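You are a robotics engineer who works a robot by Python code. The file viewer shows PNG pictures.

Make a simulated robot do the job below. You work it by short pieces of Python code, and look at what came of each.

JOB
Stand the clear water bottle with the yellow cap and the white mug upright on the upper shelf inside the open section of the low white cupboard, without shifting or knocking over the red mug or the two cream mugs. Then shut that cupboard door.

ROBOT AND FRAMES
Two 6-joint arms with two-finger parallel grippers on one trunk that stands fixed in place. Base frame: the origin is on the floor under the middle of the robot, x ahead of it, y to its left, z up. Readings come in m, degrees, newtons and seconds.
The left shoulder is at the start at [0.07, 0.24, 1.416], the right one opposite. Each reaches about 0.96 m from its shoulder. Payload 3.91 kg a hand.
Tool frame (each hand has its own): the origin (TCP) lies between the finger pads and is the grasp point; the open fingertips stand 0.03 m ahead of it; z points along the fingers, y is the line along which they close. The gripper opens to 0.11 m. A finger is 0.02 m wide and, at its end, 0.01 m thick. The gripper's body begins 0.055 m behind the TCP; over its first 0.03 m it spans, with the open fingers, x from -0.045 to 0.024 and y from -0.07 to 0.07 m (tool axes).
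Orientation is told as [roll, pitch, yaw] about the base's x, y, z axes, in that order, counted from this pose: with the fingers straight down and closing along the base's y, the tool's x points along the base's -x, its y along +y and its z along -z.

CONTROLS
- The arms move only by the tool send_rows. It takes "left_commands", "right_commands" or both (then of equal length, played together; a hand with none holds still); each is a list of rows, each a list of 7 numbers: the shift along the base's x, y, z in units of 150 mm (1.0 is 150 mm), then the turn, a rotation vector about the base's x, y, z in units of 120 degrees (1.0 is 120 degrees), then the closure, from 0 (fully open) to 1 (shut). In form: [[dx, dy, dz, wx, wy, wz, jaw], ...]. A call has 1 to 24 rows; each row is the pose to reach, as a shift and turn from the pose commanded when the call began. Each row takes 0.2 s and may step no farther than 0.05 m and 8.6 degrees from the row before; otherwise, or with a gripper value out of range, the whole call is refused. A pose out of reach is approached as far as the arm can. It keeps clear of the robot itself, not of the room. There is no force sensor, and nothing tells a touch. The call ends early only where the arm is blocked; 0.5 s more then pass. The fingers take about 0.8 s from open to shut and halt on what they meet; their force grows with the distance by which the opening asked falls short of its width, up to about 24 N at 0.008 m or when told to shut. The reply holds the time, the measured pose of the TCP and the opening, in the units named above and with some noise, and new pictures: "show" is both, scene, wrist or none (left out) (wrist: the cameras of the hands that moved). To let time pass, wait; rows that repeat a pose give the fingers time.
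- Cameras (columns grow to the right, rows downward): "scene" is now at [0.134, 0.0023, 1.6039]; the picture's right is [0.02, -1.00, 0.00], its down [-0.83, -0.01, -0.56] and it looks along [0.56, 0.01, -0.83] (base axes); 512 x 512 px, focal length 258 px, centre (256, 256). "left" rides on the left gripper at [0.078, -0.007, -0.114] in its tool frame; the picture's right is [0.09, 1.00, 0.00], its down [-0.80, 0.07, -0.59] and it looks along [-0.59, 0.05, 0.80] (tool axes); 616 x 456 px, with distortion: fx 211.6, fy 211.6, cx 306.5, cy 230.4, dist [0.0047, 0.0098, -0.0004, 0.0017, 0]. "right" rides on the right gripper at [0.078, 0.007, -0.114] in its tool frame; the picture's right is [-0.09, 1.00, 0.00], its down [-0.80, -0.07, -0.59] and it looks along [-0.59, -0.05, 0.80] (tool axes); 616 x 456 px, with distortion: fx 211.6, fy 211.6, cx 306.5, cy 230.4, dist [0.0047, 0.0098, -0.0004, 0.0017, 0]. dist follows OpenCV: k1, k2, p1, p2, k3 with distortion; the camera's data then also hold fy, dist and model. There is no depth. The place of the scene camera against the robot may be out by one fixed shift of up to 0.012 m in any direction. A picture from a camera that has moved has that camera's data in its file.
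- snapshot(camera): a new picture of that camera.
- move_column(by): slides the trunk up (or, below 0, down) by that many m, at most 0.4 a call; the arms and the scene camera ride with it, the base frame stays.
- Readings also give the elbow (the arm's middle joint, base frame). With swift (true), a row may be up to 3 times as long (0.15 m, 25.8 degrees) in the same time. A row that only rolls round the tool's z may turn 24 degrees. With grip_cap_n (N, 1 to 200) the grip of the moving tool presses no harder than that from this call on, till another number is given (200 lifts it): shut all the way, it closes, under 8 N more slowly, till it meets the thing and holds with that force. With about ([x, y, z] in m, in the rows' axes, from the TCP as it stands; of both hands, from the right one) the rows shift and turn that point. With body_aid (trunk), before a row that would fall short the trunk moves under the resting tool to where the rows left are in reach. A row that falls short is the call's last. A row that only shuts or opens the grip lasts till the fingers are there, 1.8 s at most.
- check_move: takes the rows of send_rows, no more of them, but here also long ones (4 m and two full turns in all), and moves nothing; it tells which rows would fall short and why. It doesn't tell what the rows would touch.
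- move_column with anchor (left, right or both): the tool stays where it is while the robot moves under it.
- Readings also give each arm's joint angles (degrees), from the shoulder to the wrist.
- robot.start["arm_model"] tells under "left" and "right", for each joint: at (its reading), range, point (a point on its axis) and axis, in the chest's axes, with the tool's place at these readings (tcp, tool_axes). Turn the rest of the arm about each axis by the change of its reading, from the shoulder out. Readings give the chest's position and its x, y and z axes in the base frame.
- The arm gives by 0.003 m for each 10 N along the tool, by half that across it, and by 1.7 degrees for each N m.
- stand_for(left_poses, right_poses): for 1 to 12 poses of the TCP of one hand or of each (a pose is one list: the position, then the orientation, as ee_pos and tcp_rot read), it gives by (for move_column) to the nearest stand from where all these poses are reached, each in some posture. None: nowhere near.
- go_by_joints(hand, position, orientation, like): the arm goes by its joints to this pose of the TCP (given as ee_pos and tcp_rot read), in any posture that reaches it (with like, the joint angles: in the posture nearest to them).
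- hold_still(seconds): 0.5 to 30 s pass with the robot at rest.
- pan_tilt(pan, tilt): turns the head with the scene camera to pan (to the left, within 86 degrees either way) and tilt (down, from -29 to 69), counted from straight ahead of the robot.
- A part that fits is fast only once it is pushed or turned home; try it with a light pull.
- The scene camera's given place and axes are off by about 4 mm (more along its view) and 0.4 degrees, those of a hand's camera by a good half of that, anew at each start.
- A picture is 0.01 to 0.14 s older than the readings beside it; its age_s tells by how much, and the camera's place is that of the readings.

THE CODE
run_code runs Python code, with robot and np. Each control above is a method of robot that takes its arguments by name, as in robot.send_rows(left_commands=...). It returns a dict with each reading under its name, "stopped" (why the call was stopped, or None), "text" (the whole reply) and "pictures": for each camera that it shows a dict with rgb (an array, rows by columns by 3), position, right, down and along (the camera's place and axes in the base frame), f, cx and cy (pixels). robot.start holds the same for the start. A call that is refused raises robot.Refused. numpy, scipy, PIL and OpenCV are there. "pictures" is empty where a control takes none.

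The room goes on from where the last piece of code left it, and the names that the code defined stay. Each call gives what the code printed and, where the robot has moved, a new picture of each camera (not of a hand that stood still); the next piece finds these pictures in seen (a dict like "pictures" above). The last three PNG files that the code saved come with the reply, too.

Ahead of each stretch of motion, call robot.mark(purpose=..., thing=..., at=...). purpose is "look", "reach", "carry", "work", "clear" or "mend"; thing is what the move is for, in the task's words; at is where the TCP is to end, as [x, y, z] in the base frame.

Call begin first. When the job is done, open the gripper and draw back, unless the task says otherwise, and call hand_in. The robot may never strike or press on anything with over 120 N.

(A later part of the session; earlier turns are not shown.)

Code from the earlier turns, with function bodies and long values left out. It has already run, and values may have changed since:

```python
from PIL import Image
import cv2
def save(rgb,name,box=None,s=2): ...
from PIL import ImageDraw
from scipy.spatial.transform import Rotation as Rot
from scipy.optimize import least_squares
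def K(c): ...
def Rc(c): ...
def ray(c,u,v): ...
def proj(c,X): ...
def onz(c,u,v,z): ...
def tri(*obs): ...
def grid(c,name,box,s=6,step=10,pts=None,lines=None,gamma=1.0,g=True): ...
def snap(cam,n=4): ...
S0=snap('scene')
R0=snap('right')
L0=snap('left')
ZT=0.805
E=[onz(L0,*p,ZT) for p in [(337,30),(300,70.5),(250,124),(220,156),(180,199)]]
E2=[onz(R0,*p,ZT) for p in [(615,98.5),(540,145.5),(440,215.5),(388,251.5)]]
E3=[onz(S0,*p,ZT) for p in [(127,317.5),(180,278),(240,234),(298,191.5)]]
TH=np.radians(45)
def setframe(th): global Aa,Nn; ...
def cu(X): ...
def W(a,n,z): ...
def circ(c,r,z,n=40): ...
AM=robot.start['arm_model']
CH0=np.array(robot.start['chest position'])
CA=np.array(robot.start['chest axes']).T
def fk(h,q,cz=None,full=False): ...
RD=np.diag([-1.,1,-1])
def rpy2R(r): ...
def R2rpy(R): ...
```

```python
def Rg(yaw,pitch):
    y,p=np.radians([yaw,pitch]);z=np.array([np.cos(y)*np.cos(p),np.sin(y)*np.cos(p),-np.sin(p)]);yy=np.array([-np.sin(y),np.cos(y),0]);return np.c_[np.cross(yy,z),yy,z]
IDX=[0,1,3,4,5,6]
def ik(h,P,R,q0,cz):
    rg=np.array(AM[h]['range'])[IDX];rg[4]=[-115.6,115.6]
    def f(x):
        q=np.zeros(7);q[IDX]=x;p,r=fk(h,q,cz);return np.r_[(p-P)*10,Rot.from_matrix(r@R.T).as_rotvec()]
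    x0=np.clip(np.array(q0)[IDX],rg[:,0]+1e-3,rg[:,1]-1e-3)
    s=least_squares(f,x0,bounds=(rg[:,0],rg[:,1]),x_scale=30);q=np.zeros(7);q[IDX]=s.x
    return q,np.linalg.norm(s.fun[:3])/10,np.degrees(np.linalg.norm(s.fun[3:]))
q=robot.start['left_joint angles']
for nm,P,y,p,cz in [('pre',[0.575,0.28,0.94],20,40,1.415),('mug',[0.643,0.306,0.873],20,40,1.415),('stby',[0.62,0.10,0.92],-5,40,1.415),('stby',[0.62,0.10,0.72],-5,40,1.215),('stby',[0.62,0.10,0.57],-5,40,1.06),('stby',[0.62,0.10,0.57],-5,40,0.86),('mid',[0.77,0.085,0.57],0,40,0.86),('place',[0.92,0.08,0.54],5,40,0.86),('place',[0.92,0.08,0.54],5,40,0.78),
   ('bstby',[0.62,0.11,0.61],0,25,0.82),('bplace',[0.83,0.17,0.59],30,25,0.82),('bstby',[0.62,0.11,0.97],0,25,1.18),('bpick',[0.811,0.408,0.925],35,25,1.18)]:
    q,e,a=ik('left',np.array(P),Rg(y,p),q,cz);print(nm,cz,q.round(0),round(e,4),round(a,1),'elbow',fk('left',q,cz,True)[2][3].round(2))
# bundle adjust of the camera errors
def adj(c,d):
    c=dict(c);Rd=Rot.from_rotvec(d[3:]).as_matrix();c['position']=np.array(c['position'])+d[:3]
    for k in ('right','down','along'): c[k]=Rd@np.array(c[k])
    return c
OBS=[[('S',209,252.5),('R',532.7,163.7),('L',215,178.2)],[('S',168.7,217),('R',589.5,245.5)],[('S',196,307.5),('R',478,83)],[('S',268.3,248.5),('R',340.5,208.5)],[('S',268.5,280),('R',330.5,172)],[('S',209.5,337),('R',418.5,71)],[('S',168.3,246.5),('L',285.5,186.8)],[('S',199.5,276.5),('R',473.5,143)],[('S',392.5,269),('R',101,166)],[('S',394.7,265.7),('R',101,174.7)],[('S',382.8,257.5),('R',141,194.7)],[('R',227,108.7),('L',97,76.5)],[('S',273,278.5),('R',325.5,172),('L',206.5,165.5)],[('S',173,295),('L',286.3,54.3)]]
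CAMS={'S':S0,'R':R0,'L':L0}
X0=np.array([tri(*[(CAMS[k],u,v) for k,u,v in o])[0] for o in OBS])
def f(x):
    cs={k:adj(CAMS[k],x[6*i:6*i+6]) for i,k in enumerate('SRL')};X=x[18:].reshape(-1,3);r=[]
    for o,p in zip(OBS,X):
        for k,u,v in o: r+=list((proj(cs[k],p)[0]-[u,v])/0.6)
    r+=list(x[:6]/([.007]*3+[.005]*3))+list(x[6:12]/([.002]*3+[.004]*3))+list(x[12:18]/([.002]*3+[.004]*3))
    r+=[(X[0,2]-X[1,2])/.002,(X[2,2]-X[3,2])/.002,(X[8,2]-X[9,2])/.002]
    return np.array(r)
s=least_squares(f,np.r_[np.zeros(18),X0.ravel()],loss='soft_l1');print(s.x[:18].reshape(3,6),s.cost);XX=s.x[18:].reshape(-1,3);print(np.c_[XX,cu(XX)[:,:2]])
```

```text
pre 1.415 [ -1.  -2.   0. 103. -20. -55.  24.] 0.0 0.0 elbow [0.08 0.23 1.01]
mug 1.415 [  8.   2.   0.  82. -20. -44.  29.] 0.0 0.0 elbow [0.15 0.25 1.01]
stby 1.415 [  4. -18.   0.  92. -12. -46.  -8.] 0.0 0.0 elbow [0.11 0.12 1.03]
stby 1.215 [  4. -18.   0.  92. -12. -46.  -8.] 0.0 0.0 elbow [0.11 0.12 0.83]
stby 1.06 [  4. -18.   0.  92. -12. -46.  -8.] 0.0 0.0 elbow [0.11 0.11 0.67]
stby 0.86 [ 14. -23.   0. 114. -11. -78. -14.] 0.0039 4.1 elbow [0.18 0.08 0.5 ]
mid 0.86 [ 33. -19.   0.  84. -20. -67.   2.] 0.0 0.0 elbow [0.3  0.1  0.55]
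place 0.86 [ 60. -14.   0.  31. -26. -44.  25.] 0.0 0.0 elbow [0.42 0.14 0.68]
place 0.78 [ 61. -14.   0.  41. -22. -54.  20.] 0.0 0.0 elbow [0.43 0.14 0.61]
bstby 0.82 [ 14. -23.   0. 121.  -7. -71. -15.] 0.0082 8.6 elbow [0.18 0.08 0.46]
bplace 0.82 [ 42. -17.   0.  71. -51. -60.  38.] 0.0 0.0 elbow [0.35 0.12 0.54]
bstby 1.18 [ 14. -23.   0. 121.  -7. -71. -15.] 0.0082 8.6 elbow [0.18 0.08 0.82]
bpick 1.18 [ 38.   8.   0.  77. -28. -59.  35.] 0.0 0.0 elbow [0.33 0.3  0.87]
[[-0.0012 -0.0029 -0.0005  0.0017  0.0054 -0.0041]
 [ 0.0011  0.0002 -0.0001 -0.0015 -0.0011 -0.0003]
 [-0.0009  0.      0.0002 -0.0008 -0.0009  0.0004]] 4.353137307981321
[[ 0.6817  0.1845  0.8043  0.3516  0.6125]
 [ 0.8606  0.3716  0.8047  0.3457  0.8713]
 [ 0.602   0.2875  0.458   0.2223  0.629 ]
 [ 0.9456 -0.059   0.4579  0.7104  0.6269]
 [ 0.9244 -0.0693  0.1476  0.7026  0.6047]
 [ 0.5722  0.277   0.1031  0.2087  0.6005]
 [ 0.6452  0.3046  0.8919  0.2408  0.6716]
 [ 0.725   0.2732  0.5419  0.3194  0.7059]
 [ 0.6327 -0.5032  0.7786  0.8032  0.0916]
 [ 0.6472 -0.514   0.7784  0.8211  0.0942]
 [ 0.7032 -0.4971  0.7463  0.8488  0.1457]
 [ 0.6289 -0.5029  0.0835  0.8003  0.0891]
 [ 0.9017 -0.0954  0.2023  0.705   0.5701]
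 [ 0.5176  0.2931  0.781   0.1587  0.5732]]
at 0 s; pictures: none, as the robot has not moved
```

```python
from scipy.interpolate import PchipInterpolator, CubicSpline
from scipy.spatial.transform import Slerp, RotationSpline
CMD={h:[np.array(robot.start[h+'_ee_pos']),rpy2R(robot.start[h+'_tcp_rot']),0.0] for h in ('left','right')}
LAST=robot.start
def path(h,wps,v=0.04,w=7.5,nmin=2,ease=1.0):
    """smooth path through waypoints [(P,R,jaw)], returns list of poses"""
    Ps=[CMD[h][0]]+[np.array(x[0],float) for x in wps];Rs=[CMD[h][1]]+[x[1] for x in wps];Js=[CMD[h][2]]+[x[2] for x in wps]
    d=[max(np.linalg.norm(Ps[i+1]-Ps[i])/v,np.degrees(Rot.from_matrix(Rs[i+1]@Rs[i].T).magnitude())/w,1e-3) for i in range(len(wps))]
    t=np.r_[0,np.cumsum(d)];pp=PchipInterpolator(t,np.array(Ps));jj=PchipInterpolator(t,Js)
    rv=PchipInterpolator(t,np.array([Rot.from_matrix(R@Rs[0].T).as_rotvec() for R in Rs]))
    n=max(nmin,int(np.ceil(t[-1])))
    while True:
        u=np.arange(n+1)/n;k=min(0.5,2.5*ease/n)
        uu=np.linspace(0,1,1001);vel=np.minimum(1,np.minimum(uu,1-uu)/k+0.05);ss=np.cumsum(vel);ss=(ss-ss[0])/(ss[-1]-ss[0]);tt=np.interp(u,uu,ss)*t[-1]
        P=pp(tt);R=Rot.from_rotvec(rv(tt))*Rot.from_matrix(Rs[0])
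        if np.linalg.norm(np.diff(P,axis=0),axis=1).max()<=v*1.08 and np.degrees((R[1:]*R[:-1].inv()).magnitude()).max()<=min(w*1.08,8.4): break
        n+=1
    return [(P[i],R[i].as_matrix(),float(np.clip(jj(tt[i]),0,1))) for i in range(1,n+1)]
def torows(h,poses):
    P0,R0_,_=CMD[h];return [[float(x) for x in np.r_[(P-P0)/0.15,np.degrees(Rot.from_matrix(R@R0_.T).as_rotvec())/120,j]] for P,R,j in poses]
def rep(r,hs=('left',)):
    print('t',r['time_s'],'stopped',r['stopped'],'chest',r['chest position'])
    for h in hs: print(h,r[h+'_ee_pos'],r[h+'_tcp_rot'],'open',r[h+'_opening'],'q',r[h+'_joint angles'],'| cmd',CMD[h][0],R2rpy(CMD[h][1]).round(1))
def run(h,poses,**kw):
    global LAST
    for i in range(0,len(poses),24):
        ps=poses[i:i+24];r=robot.send_rows(**{h+'_commands':torows(h,ps)},**kw);LAST=r
        CMD[h]=[ps[-1][0].copy(),ps[-1][1].copy(),ps[-1][2]]
        if r['stopped'] or np.linalg.norm(np.array(r[h+'_ee_pos'])-CMD[h][0])>0.008: print('!!',r['text']);break
    rep(r,(h,));return r
def chk(h,poses): print(len(poses),robot.check_move(**{h+'_commands':torows(h,poses[-24:] if len(poses)>24 else poses)})['text'])
MUG=np.array([0.644,0.305,0.872]);RM=Rg(20,40)
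pre=MUG-0.10*RM[:,2]
ps=path('left',[(pre,RM,0)]);chk('left',ps)
robot.mark(purpose='reach',thing='white mug',at=pre.tolist())
r=run('left',ps)
L1=snap('left');S1=snap('scene')
grid(L1,'a.png',(150,0,470,300),4.3);grid(S1,'b.png',(90,160,250,320),8)
```

```text
9 every row is in reach
t 3.1 stopped None chest [0.0037, 0.0002, 1.4159]
left [0.5683, 0.2788, 0.9383] [-0.1, -49.9, 20.1] open 0.1098 q [-2.2, -1.9, 0.0, 104.4, -20.0, -55.1, 23.4] | cmd [0.572  0.2788 0.9363] [ -0. -50.  20.]
at 3 s; pictures: scene, left, a.png, b.png
```

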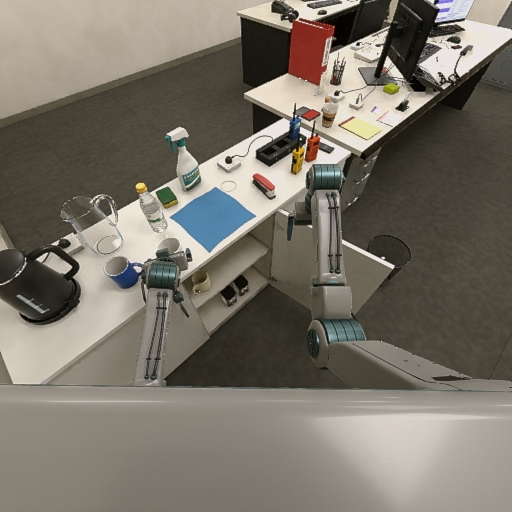

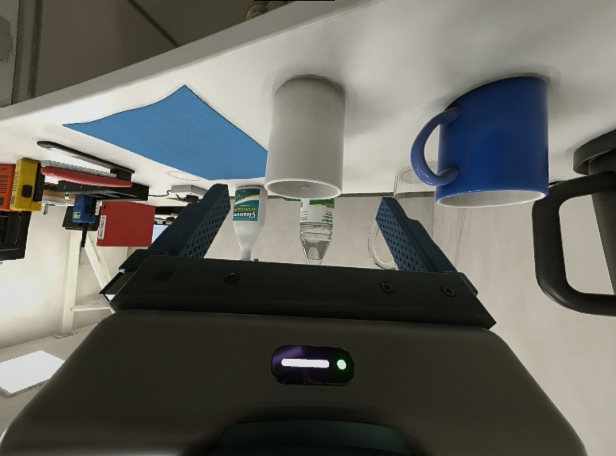

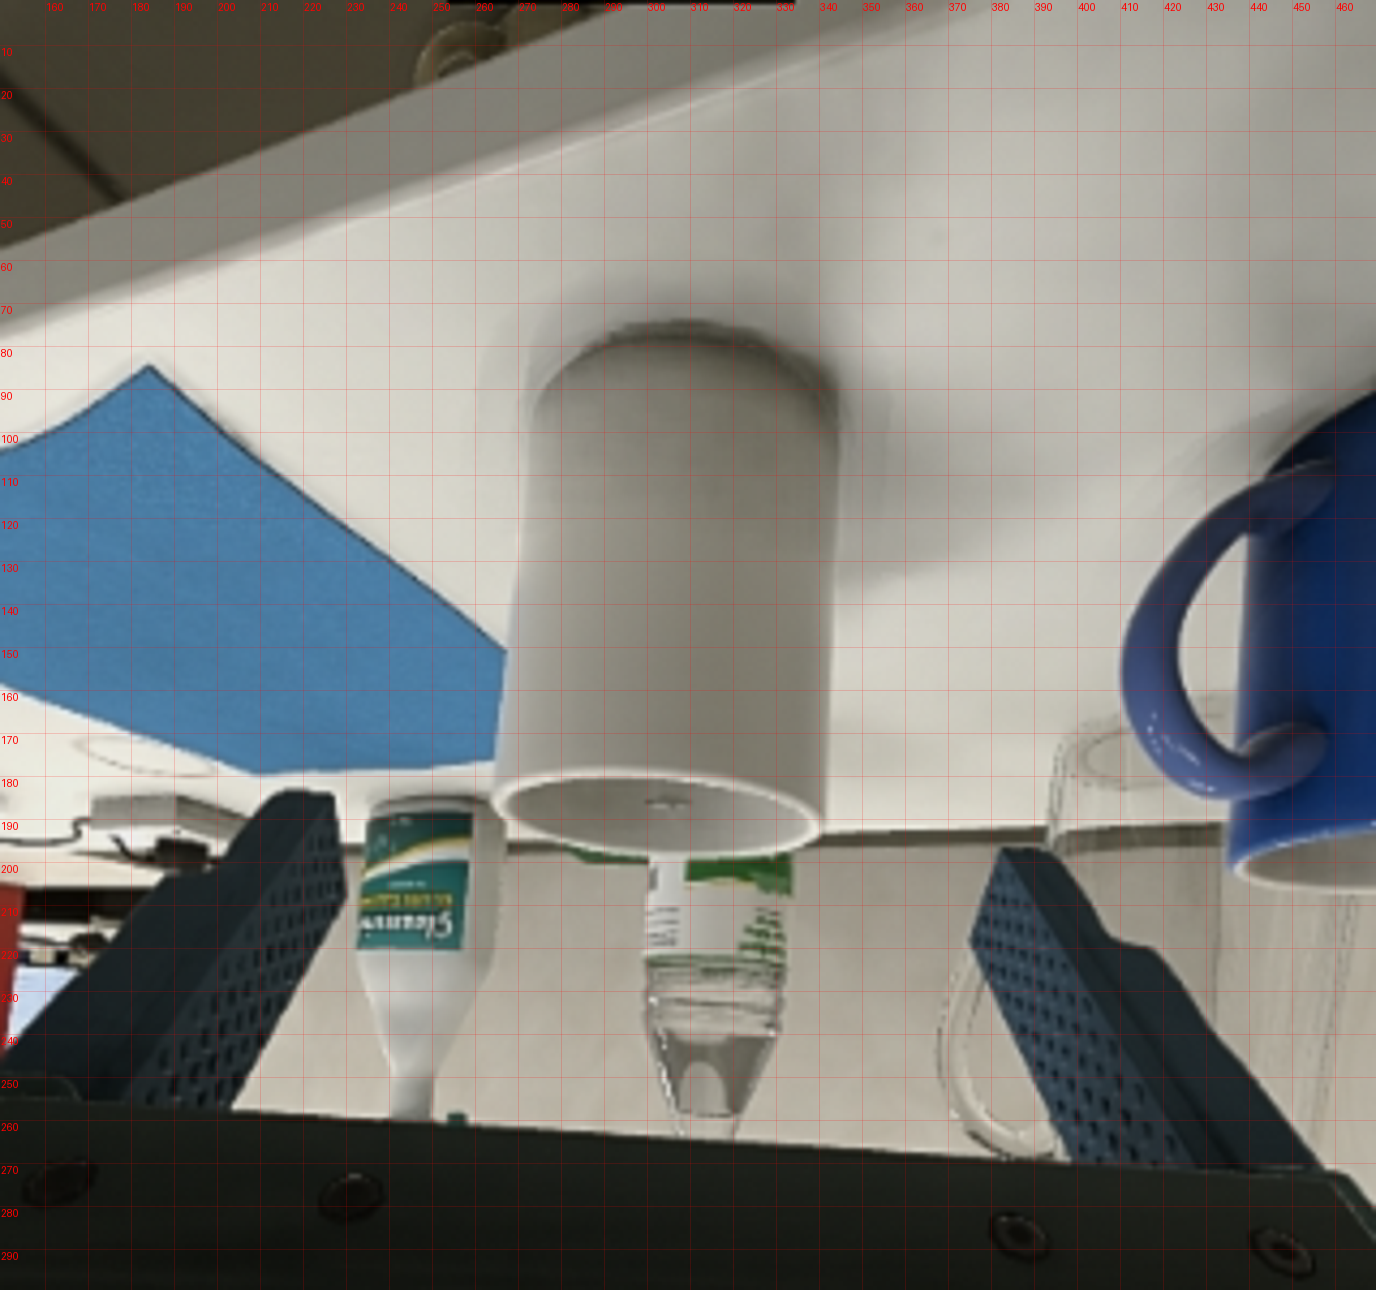

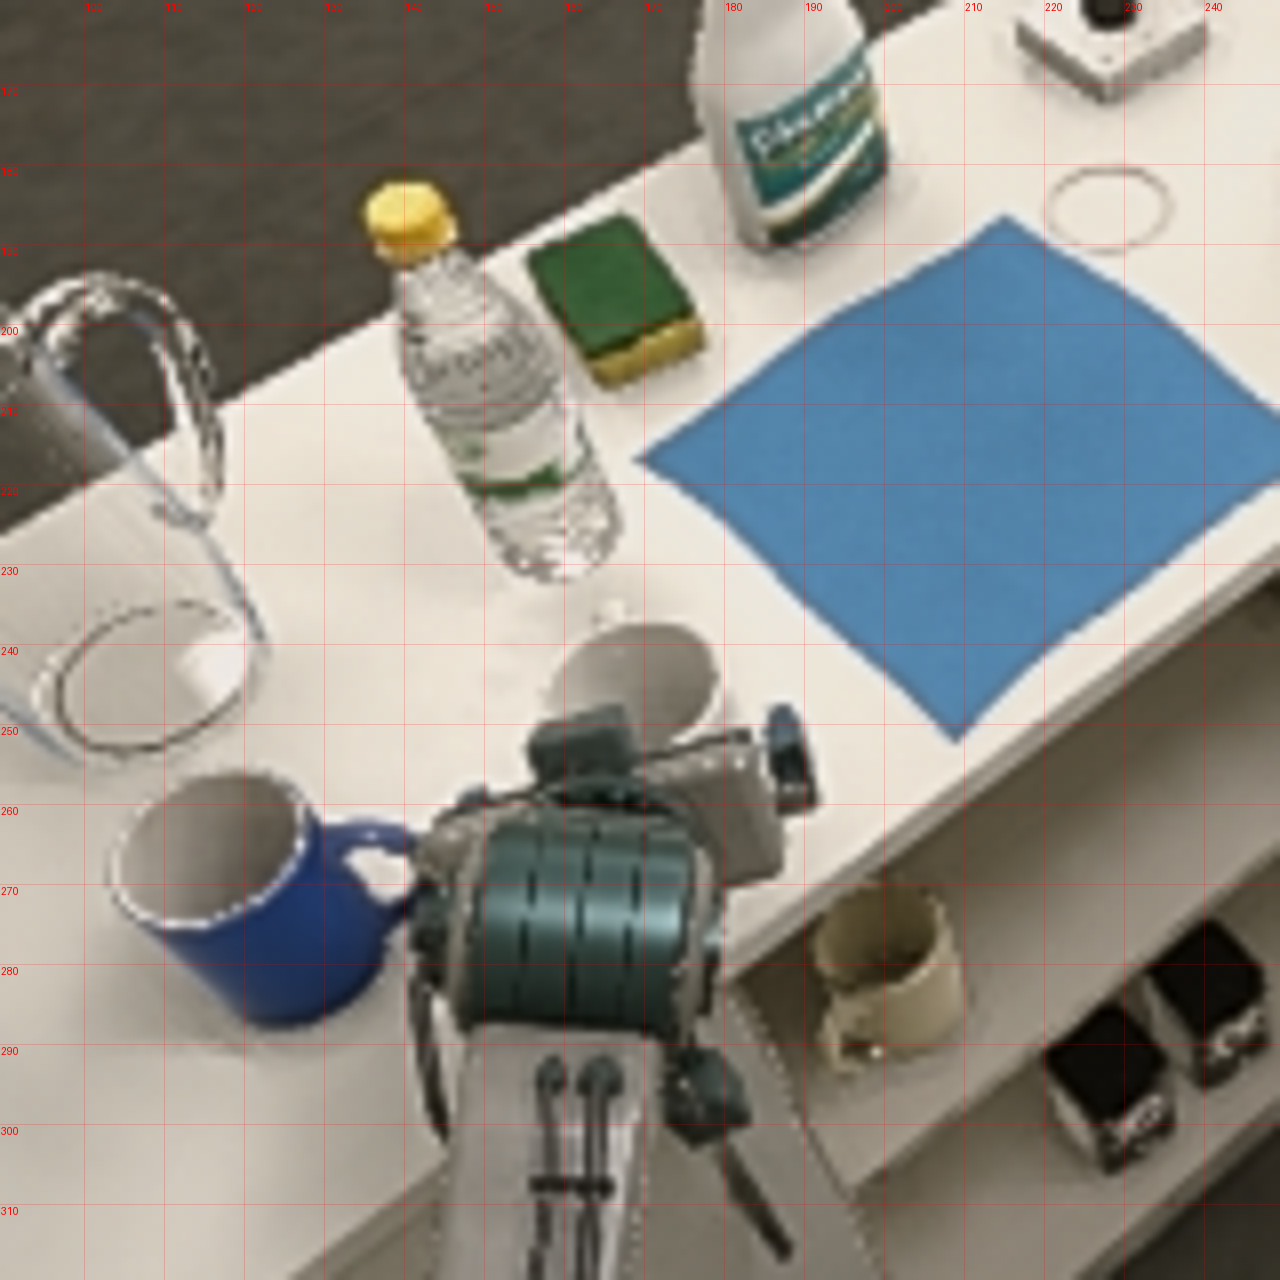

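```python
print('cloth near',tri((L1,184.3,84.5),(L0,215,178.2)), tri((L1,184.3,84.5),(R0,532.7,163.7)))
print('rim',tri((L1,302.5,188),(L0,285.5,186.8)))
def circ_res(c,ctr,r,z,pts):
    P=proj(c,circ(ctr,r,z,720));return [np.min(np.linalg.norm(P-p,axis=1)) for p in np.array(pts,float)]
def sil_res(c,ctr,r,pts):
    out=[]
    for p in pts:
        o,d=ray(c,*p);d2=d[:2]/np.linalg.norm(d[:2]);v=np.array(ctr)-o[:2];out.append((abs(d2[0]*v[1]-d2[1]*v[0])-r)/np.linalg.norm(v)*c['f'])
    return out
def f(x):
    return np.r_[circ_res(L0,x[:2],x[2],x[3],[(253.7,187),(317.9,189),(283,156.5),(287,216.8),(262,165),(309,167),(308,209),(263,208)]),
      circ_res(L1,x[:2],x[2],x[3],[(263.7,186),(341,191.5),(300,177.7),(305,198.7)]),sil_res(L1,x[:2],x[2],[(272.5,110),(268,150),(344.5,105),(342.5,160)])]
s=least_squares(f,[.644,.305,.038,.895],diff_step=1e-3);print(s.x,s.fun.round(1));mug=s.x
print('mug base',[onz(L1,307,78,z) for z in (0.80,0.805)],onz(L0,289,137,0.80))
# front edge from both left views
for z in (0.795,0.80,0.805):
    print(z,cu([onz(L1,*p,z) for p in [(150,77.5),(220,52.5),(300,24)]])[:,1],cu([onz(L0,*p,z) for p in [(337,30),(250,124),(180,199)]])[:,1])
print('bottle',tri((L1,315.5,222),(S1,152,209)))
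SA=adj(S1,np.array([-0.0012,-0.0029,-0.0005,0.0017,0.0054,-0.0041]))
for z in (0.99,1.0,1.01,1.02): print(z,onz(SA,140.3,185.3,z))
print(onz(SA,159.5,225.5,0.803))
grid(L1,'a.png',(150,0,470,300),4.3,lines=[circ(mug[:2],mug[2],mug[3]),circ(mug[:2],mug[2],0.802)]+[circ([.811,.408],.032,z) for z in (0.803,0.9,0.95,1.0)],g=False)
```

```text
cloth near (array([0.6846, 0.1831, 0.799 ]), [[-0.3, 0.1], [0.2, -0.0]]) (array([0.6797, 0.1849, 0.8032]), [[0.7, 1.5], [-0.6, -0.6]])
rim (array([0.6457, 0.3044, 0.8928]), [[0.5, -0.1], [-0.3, 0.2]])
[0.648  0.3052 0.0391 0.8942] [ 0.7  0.2  0.1  0.2  0.3  0.1  0.4  0.7  1.5  0.8  0.6  0.7 -1.2  0.
 -1.   0.4]
mug base [array([0.6164, 0.2893, 0.8   ]), array([0.6107, 0.2872, 0.805 ])] [0.6105 0.3015 0.8   ]
0.795 [0.6006 0.5995 0.5996] [0.5973 0.5969 0.597 ]
0.8 [0.5964 0.5955 0.5956] [0.5974 0.597  0.5971]
0.805 [0.5923 0.5914 0.5915] [0.5975 0.5971 0.5972]
bottle (array([0.8109, 0.3994, 0.9073]), [[-0.1, -0.0], [-0.1, 0.0]])
0.99 [0.8379 0.4141 0.99  ]
1.0 [0.8264 0.4073 1.    ]
1.01 [0.8149 0.4005 1.01  ]
1.02 [0.8034 0.3938 1.02  ]
[0.8136 0.3997 0.803 ]
at 3 s; pictures: a.png
```

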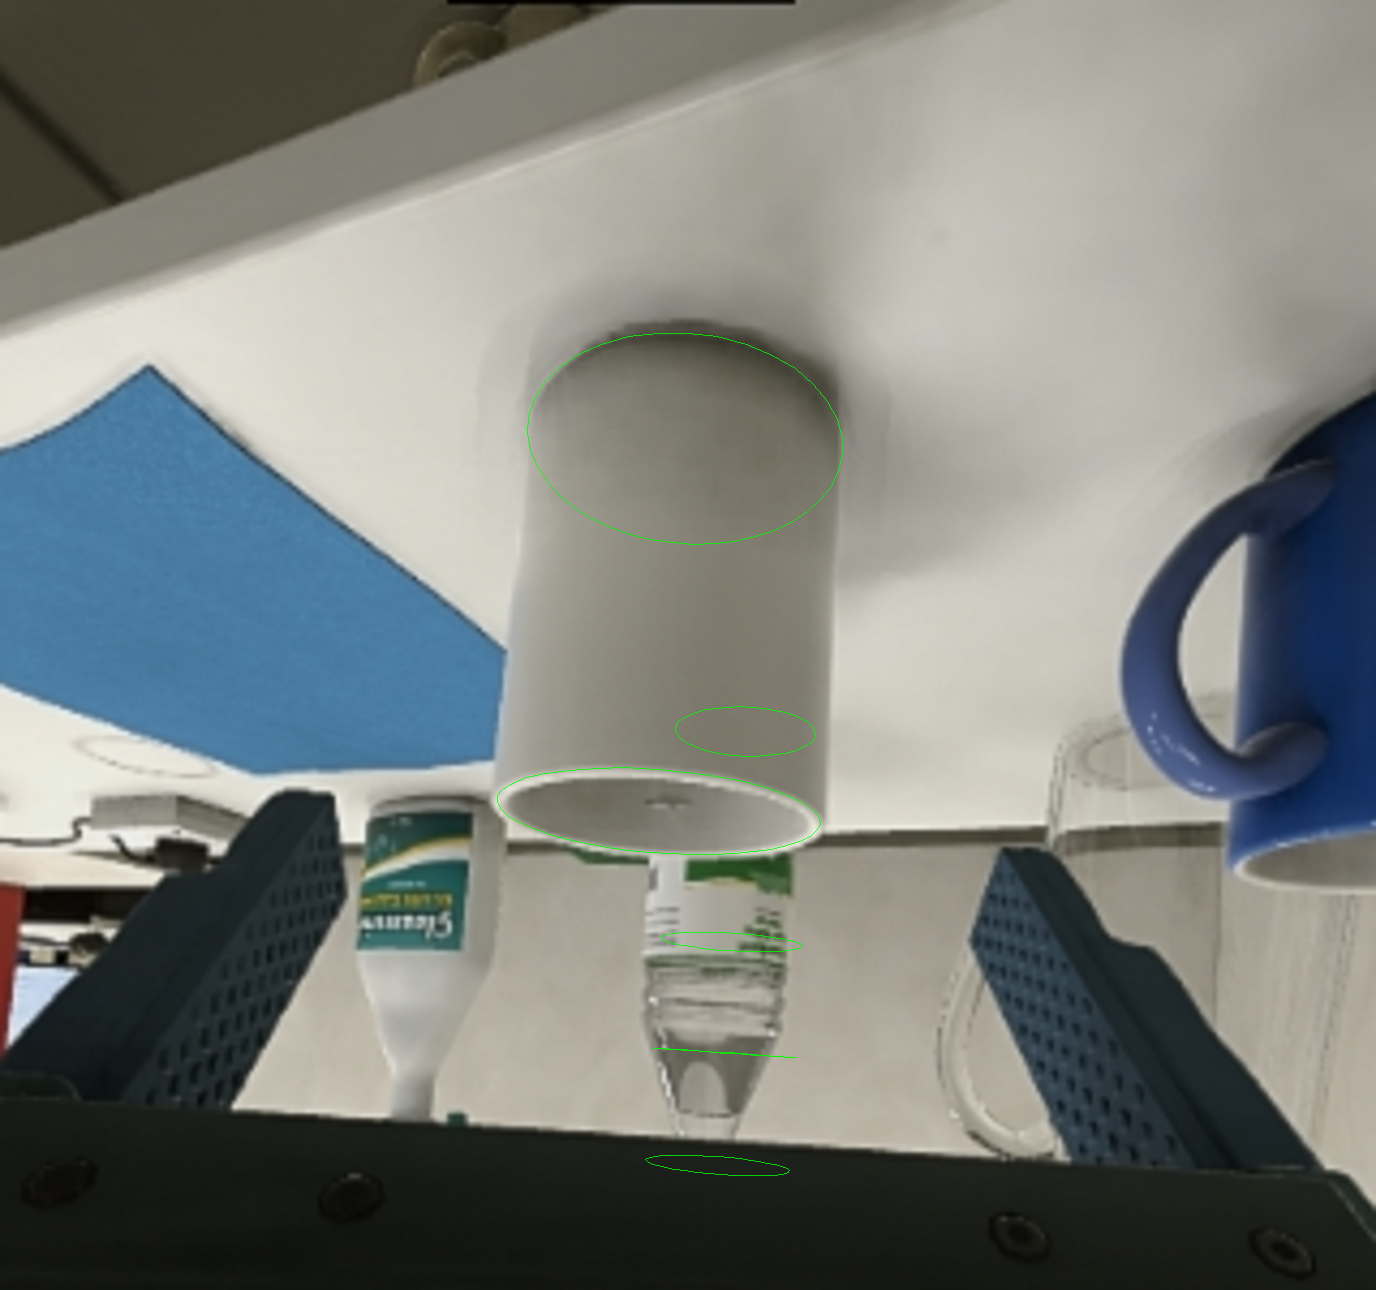

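```python
CMD['left'][0]=np.array(LAST['left_ee_pos'])
MUG=np.array([0.6455,0.3044,0.866])
ps=path('left',[(MUG,RM,0)],v=0.025);chk('left',ps)
robot.mark(purpose='reach',thing='white mug',at=MUG.tolist())
r=run('left',ps)
L2=snap('left',2)
grid(L2,'a.png',(100,0,520,320),3,lines=[circ(mug[:2],mug[2],mug[3]),circ(mug[:2],mug[2],0.80)],g=False)
```

```text
7 every row is in reach
t 5.0 stopped None chest [0.004, 0.0003, 1.4159]
left [0.6474, 0.304, 0.8658] [-0.1, -49.9, 20.1] open 0.1098 q [8.2, 1.7, 0.0, 81.2, -20.5, -43.3, 29.5] | cmd [0.6455 0.3044 0.866 ] [ -0. -50.  20.]
at 5 s; pictures: scene, left, a.png
```

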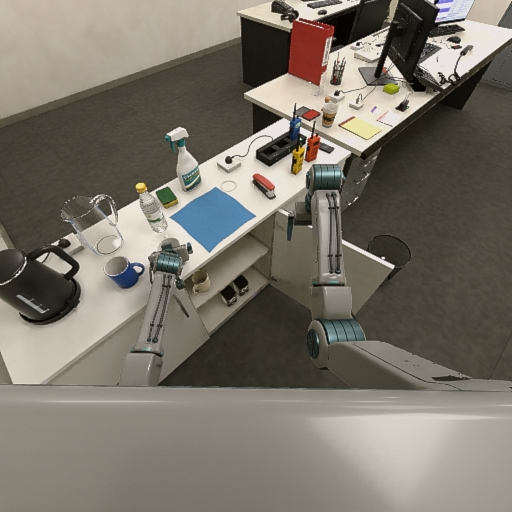

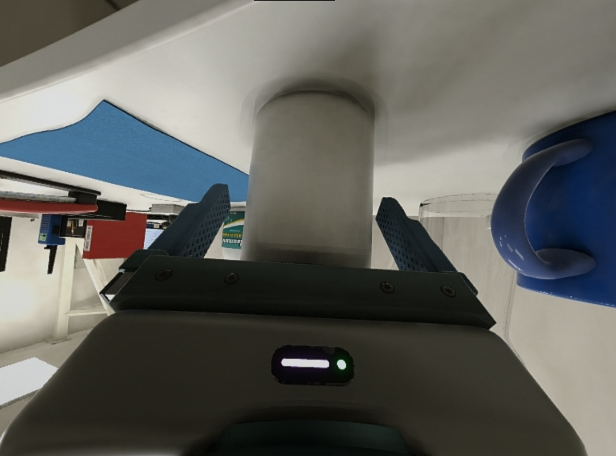

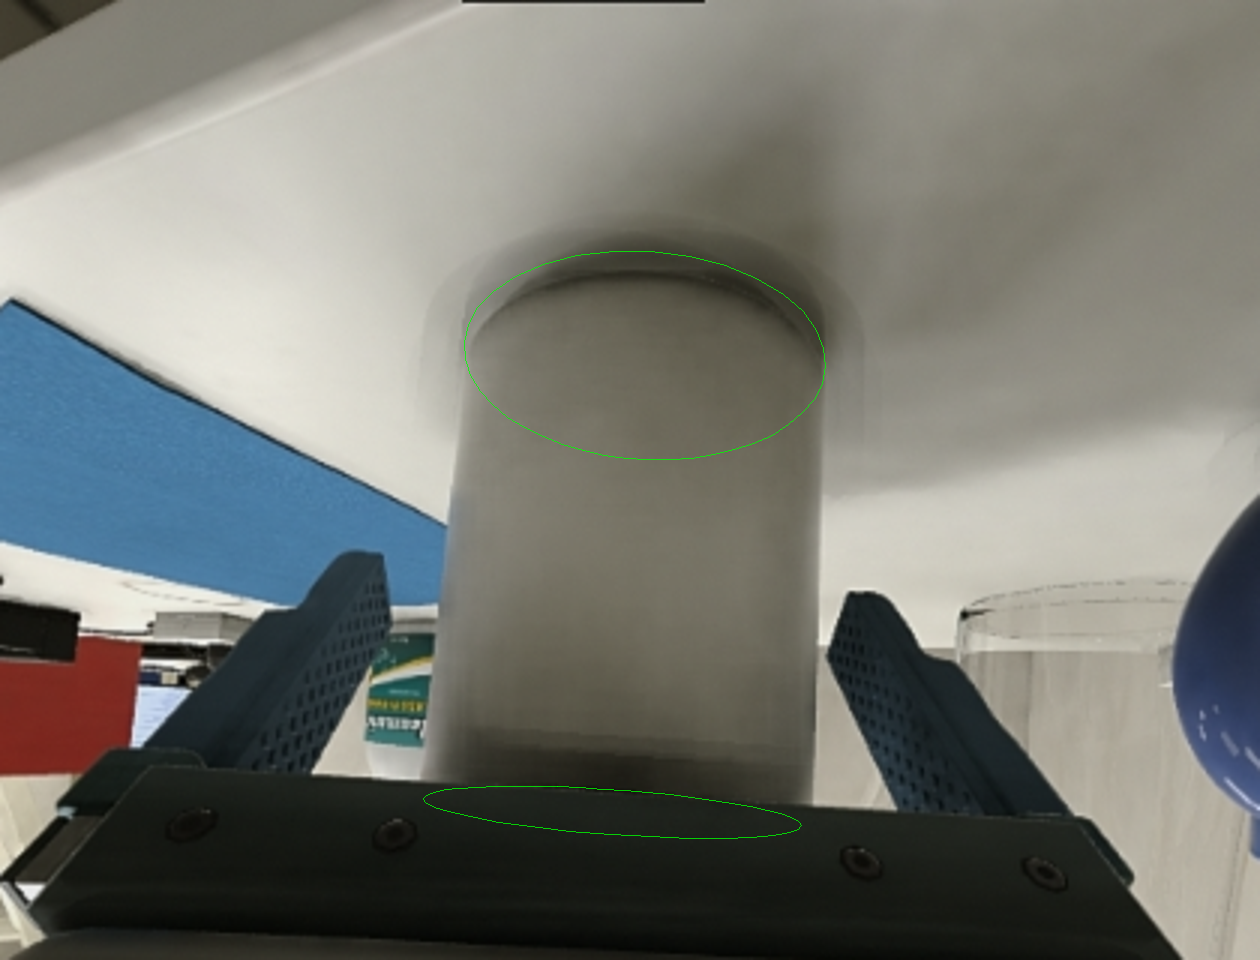

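```python
r=run('left',[(CMD['left'][0],RM,1.0)])
GRASP_M=np.array(r['left_ee_pos']);L3=snap('left',2)
assert 0.07<r['left_opening']<0.086
SB=np.array([0.588,0.122,0.895]);RS=Rg(-12,40)
ps=path('left',[(MUG+[-0.004,-0.006,0.027],RM,1),(SB,RS,1)],v=0.04);chk('left',ps)
robot.mark(purpose='carry',thing='white mug',at=SB.tolist())
r=run('left',ps)
L4=snap('left',2);S4=snap('scene',2)
Image.fromarray(np.hstack([L3['rgb'],L4['rgb']])).save('a.png')
```

```text
t 6.3 stopped None chest [0.0037, 0.0006, 1.4159]
left [0.6472, 0.3044, 0.8663] [-0.3, -50.0, 20.3] open 0.0783 q [8.2, 1.7, 0.0, 81.3, -20.3, -43.4, 29.6] | cmd [0.6455 0.3044 0.866 ] [ -0. -50.  20.]
9 every row is in reach
t 8.6 stopped None chest [0.0042, -0.0001, 1.4158]
left [0.5886, 0.1225, 0.8944] [0.1, -49.7, -11.8] open 0.0783 q [-0.9, -12.9, 0.0, 94.6, 0.7, -45.3, -18.0] | cmd [0.588 0.122 0.895] [ -0. -50. -12.]
at 9 s; pictures: scene, left, a.png
```

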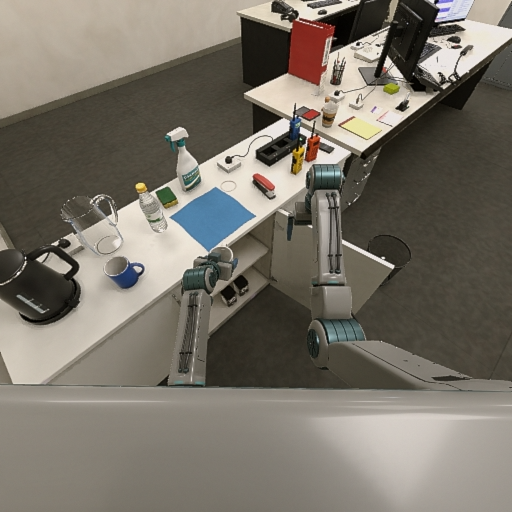

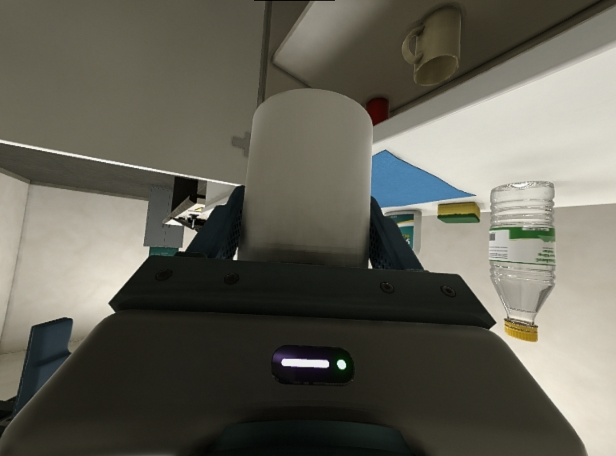

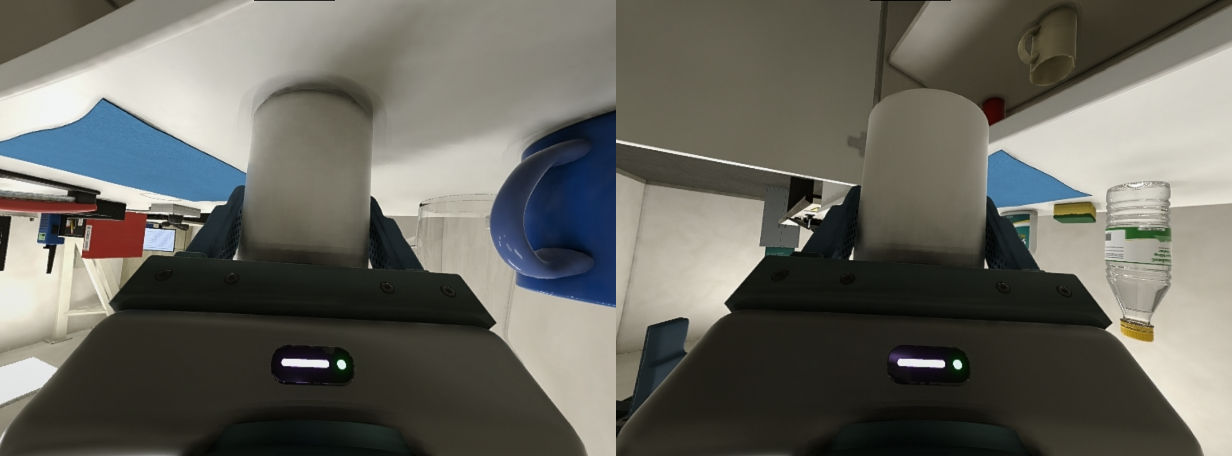

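```python
def col(by,anchor=None):
    global LAST
    z0=LAST['chest position'][2]
    r=robot.move_column(by=by,anchor=anchor) if anchor else robot.move_column(by=by)
    dz=r['chest position'][2]-z0;LAST=r
    for h in ('left','right'):
        if anchor not in (h,'both'): CMD[h][0]=CMD[h][0]+[0,0,dz]
    rep(r,('left','right'));return r
R4=snap('right',2)
robot.mark(purpose='carry',thing='white mug',at=[0.588,0.122,0.565])
r=col(-0.33)
L5=snap('left');S5=snap('scene');R5=snap('right')
grid(L5,'a.png',(150,0,616,300),3,step=20,gamma=0.6);grid(S5,'b.png',(110,130,310,330),6.5,gamma=0.7);grid(R5,'c.png',(300,60,616,330),4.3,gamma=0.7)
```

```text
t 13.1 stopped None chest [0.0027, 0.0007, 1.0842]
left [0.5879, 0.122, 0.5645] [0.2, -50.1, -12.3] open 0.0783 q [-0.9, -12.7, 0.0, 94.7, 1.5, -45.1, -18.8] | cmd [0.588  0.122  0.5634] [ -0. -50. -12.]
right [0.6152, -0.153, 0.6878] [-0.1, 0.1, 0.1] open 0.1098 q [28.3, -11.1, 0.0, 87.2, -10.9, -115.5, 0.6] | cmd [ 0.6128 -0.1528  0.6841] [0.  0.  0.1]
at 13 s; pictures: scene, right, left, a.png, b.png, c.png
```

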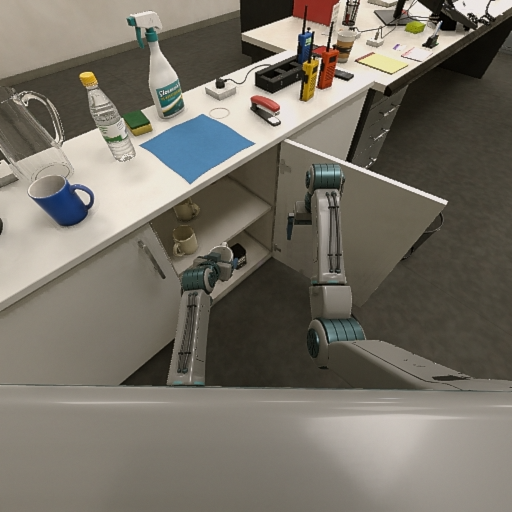

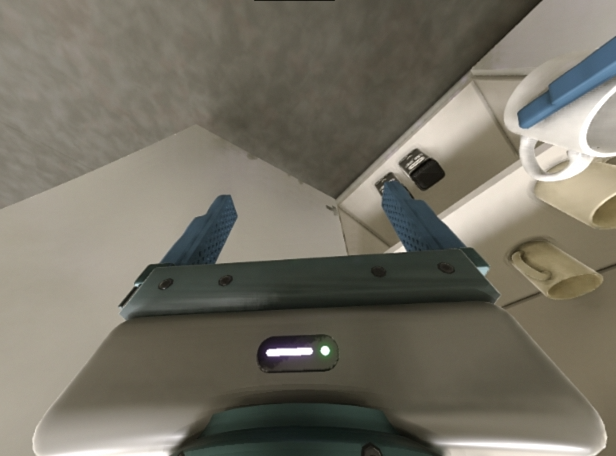

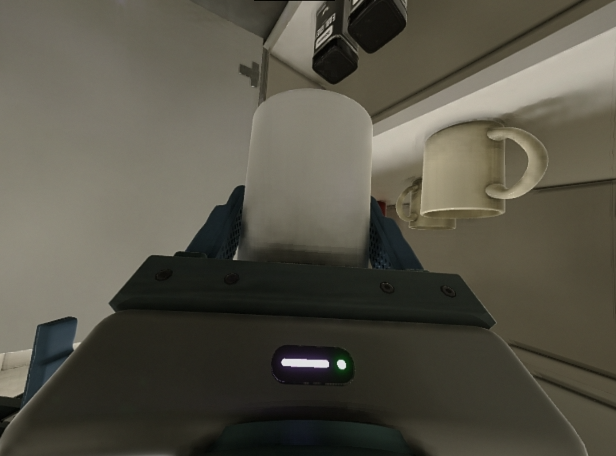

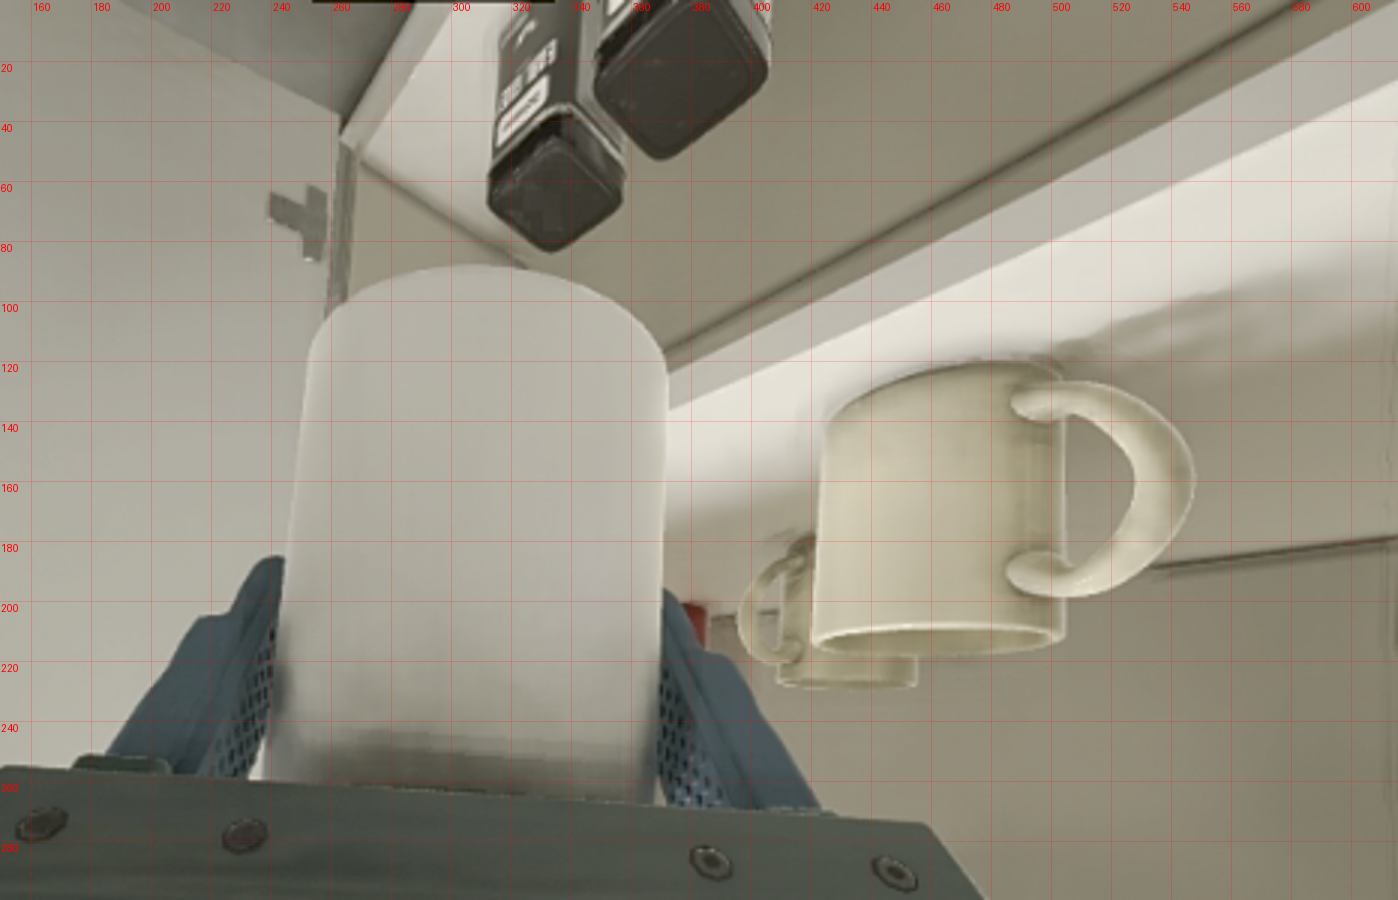

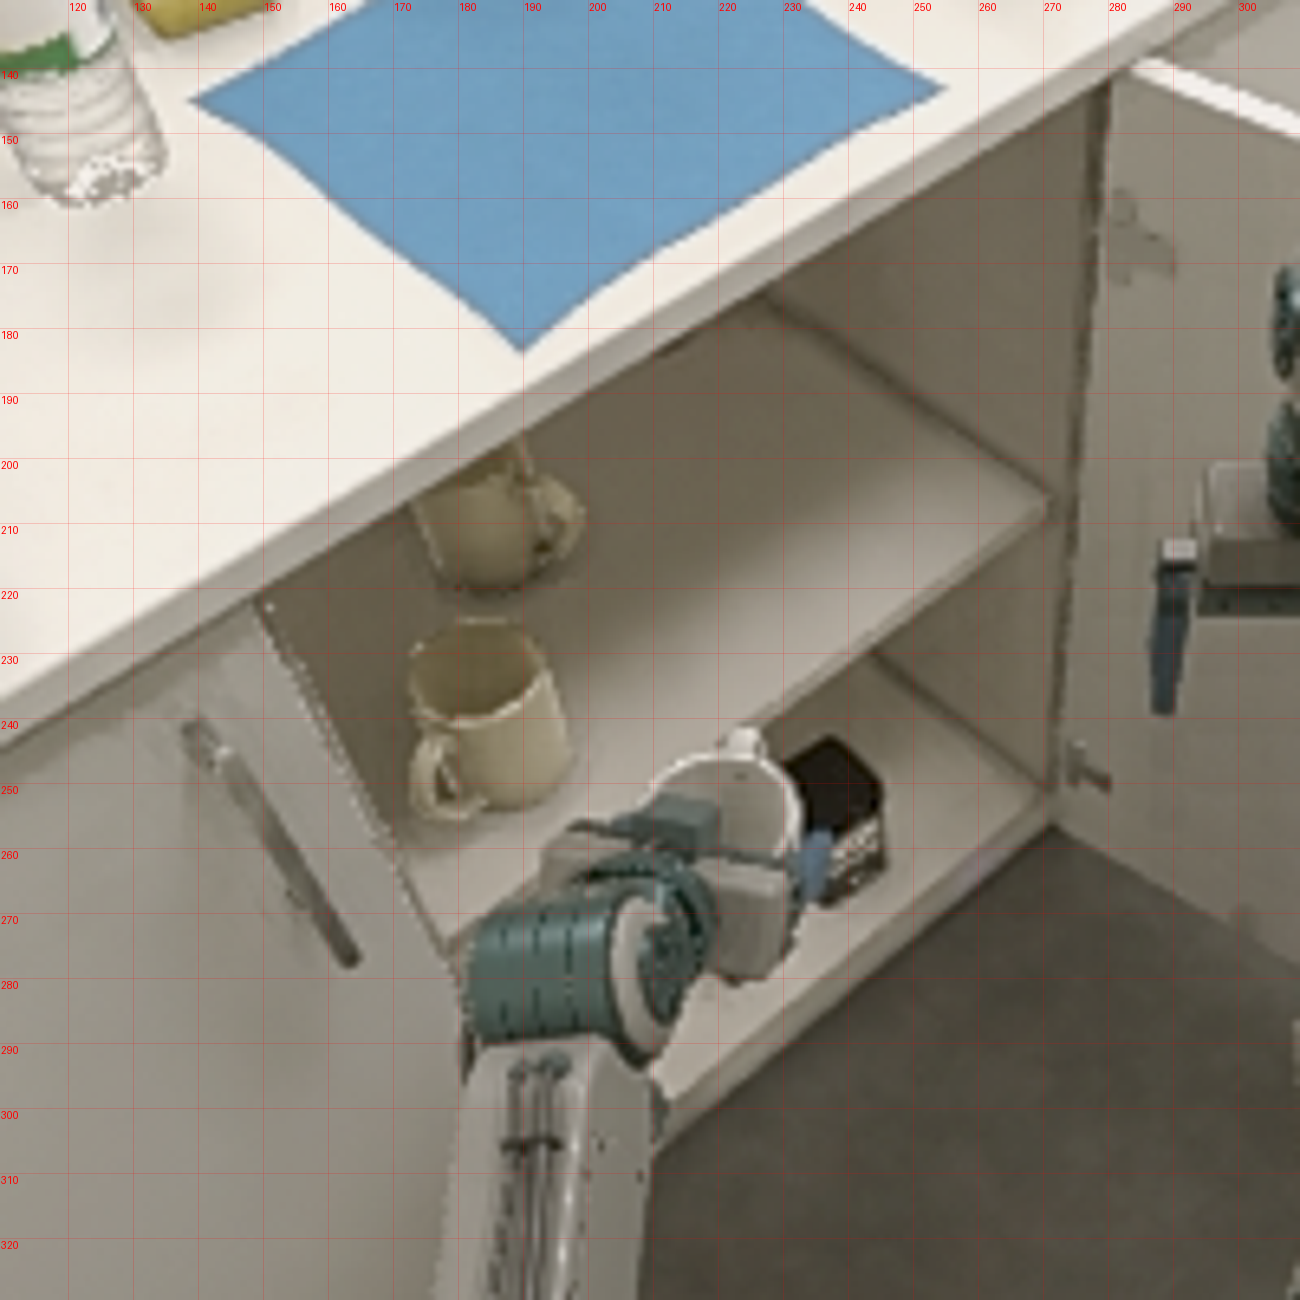

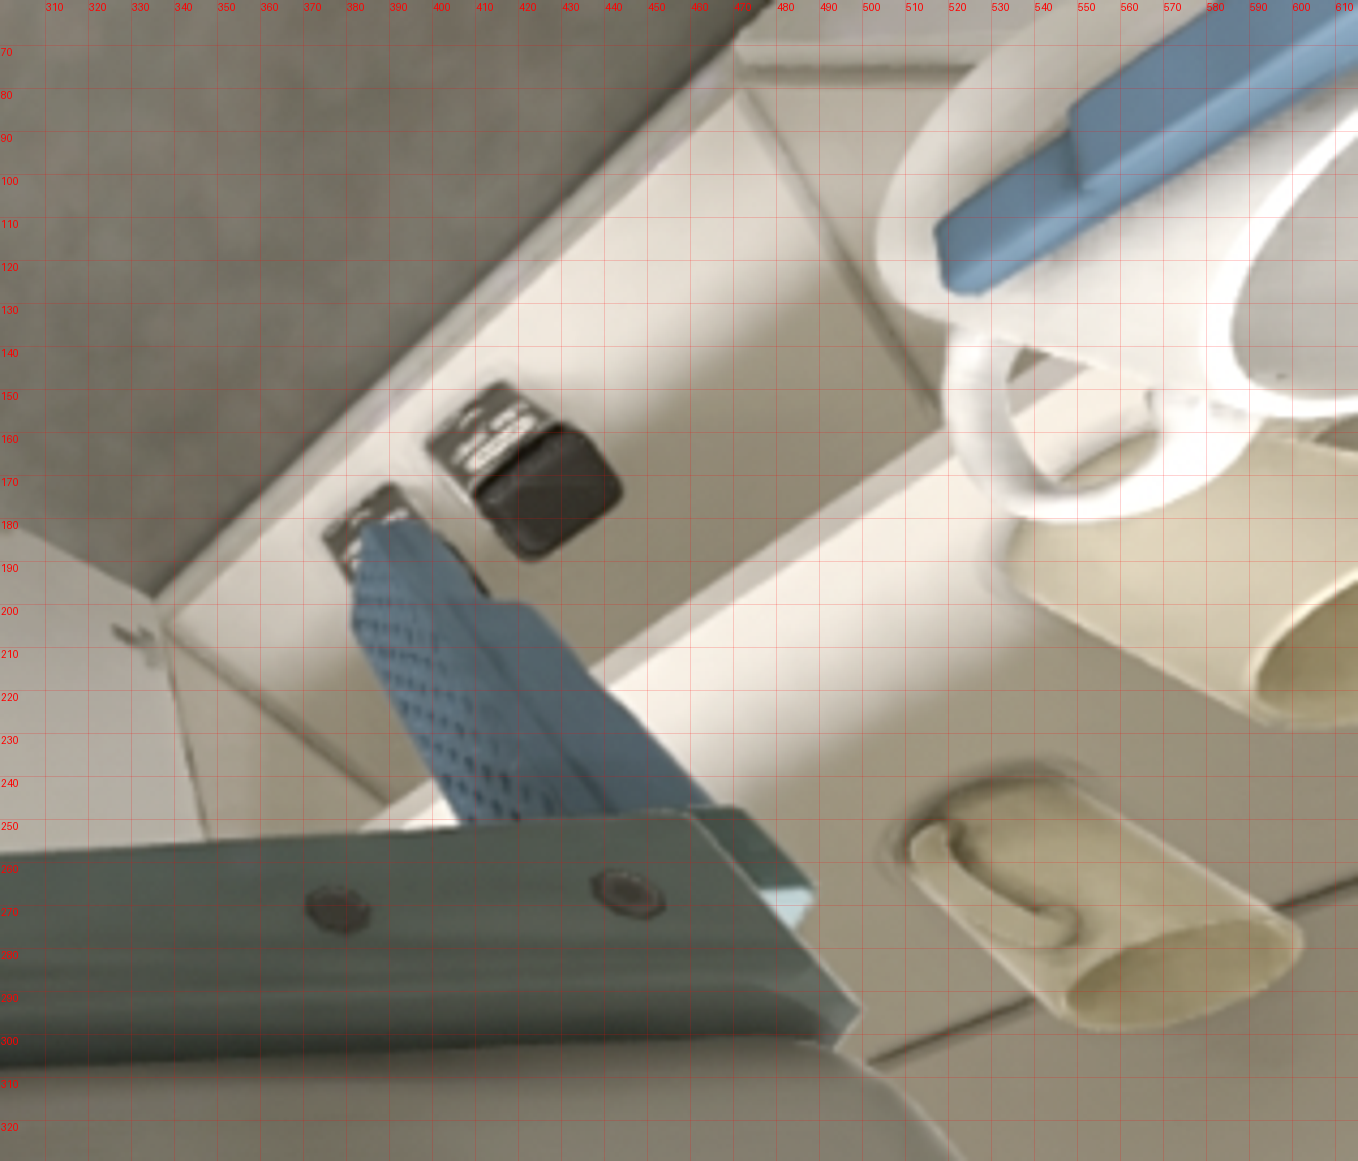

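```python
from scipy.ndimage import map_coordinates, gaussian_filter
def edge(c,p0,p1,n=12,hw=3,sign=0):
    g=gaussian_filter(c['rgb'].astype(float).mean(2),0.6);p0=np.array(p0,float);p1=np.array(p1,float);d=(p1-p0)/np.linalg.norm(p1-p0);nn=np.array([-d[1],d[0]]);out=[]
    for p in np.linspace(p0,p1,n):
        s=np.linspace(-hw,hw,61);pr=np.mean([map_coordinates(g,[(p+k*d)[1]+s*nn[1],(p+k*d)[0]+s*nn[0]],order=3,prefilter=False) for k in (-1,0,1)],0);gr=np.gradient(pr)
        i=np.argmax(np.abs(gr) if sign==0 else sign*gr);out.append(p+s[i]*nn)
    return np.array(out)
ED={'L5':(L5,edge(L5,(378,134),(600,33.5),sign=1)),'R5':(R5,edge(R5,(446,216),(515,168.5),sign=1)),'R0':(R0,edge(R0,(402,152),(470,90),hw=2,sign=1))}
for k,(c,e) in ED.items():
    for z in (0.455,0.46,0.465): 
        x=cu([onz(c,*p,z) for p in e]);print(k,z,x[[0,-1],0],x[:,1].mean().round(4),x[:,1].std().round(4),x[[0,-1],1])
e=edge(L5,(378,122),(590,14),sign=1)
for z in (0.435,0.44,0.445): print('under',z,cu([onz(L5,*p,z) for p in e])[:,1].mean())
print('cream1 rim',tri((L5,462,212.7),(R0,473.5,143),(S5,182.3,232.7)))
print('cream2 rim',tri((L5,432,227),(R5,574,286)))
print('cream2 handle',tri((L5,395.5,205),(S5,199.3,209)))
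print('red',onz(L4,378,103,0.46),cu(onz(L4,378,103,0.46)))
print('shelf corner',tri((S5,271.3,206.5),(R0,340.5,208.5),(L4,272.5,62)))
grid(L4,'a.png',(230,0,480,160),5.5,gamma=0.6);grid(L4,'b.png',(460,160,600,360),6)
```

```text
L5 0.455 [0.3566 0.2229] 0.6095 0.0004 [0.6087 0.6101]
L5 0.46 [0.3509 0.2227] 0.6019 0.0004 [0.6011 0.6024]
L5 0.465 [0.3453 0.2225] 0.5942 0.0004 [0.5935 0.5948]
R5 0.455 [0.481  0.3629] 0.6193 0.0003 [0.6191 0.6197]
R5 0.46 [0.481  0.3646] 0.6143 0.0003 [0.6141 0.6147]
R5 0.465 [0.481  0.3664] 0.6093 0.0003 [0.6091 0.6097]
R0 0.455 [0.4441 0.2383] 0.6248 0.0039 [0.6202 0.6297]
R0 0.46 [0.4444 0.2401] 0.6222 0.0039 [0.6176 0.6271]
R0 0.465 [0.4447 0.2419] 0.6196 0.0039 [0.6151 0.6244]
under 0.435 0.6172483047097218
under 0.44 0.6104119259387978
under 0.445 0.6035755471678738
cream1 rim (array([0.7303, 0.2838, 0.5305]), [[-1.6, 1.4], [-0.0, 1.2], [-0.3, 1.2]])
cream2 rim (array([0.9084, 0.3236, 0.5285]), [[0.2, 0.2], [-0.4, -0.1]])
cream2 handle (array([0.8997, 0.2511, 0.4878]), [[0.1, -0.0], [0.0, 0.0]])
red [1.0972 0.2386 0.46  ] [0.6071 0.9445 0.46  ]
shelf corner (array([ 0.956 , -0.0547,  0.4413]), [[0.1, 1.5], [0.6, 0.8], [-0.3, 1.9]])
at 13 s; pictures: a.png, b.png
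```

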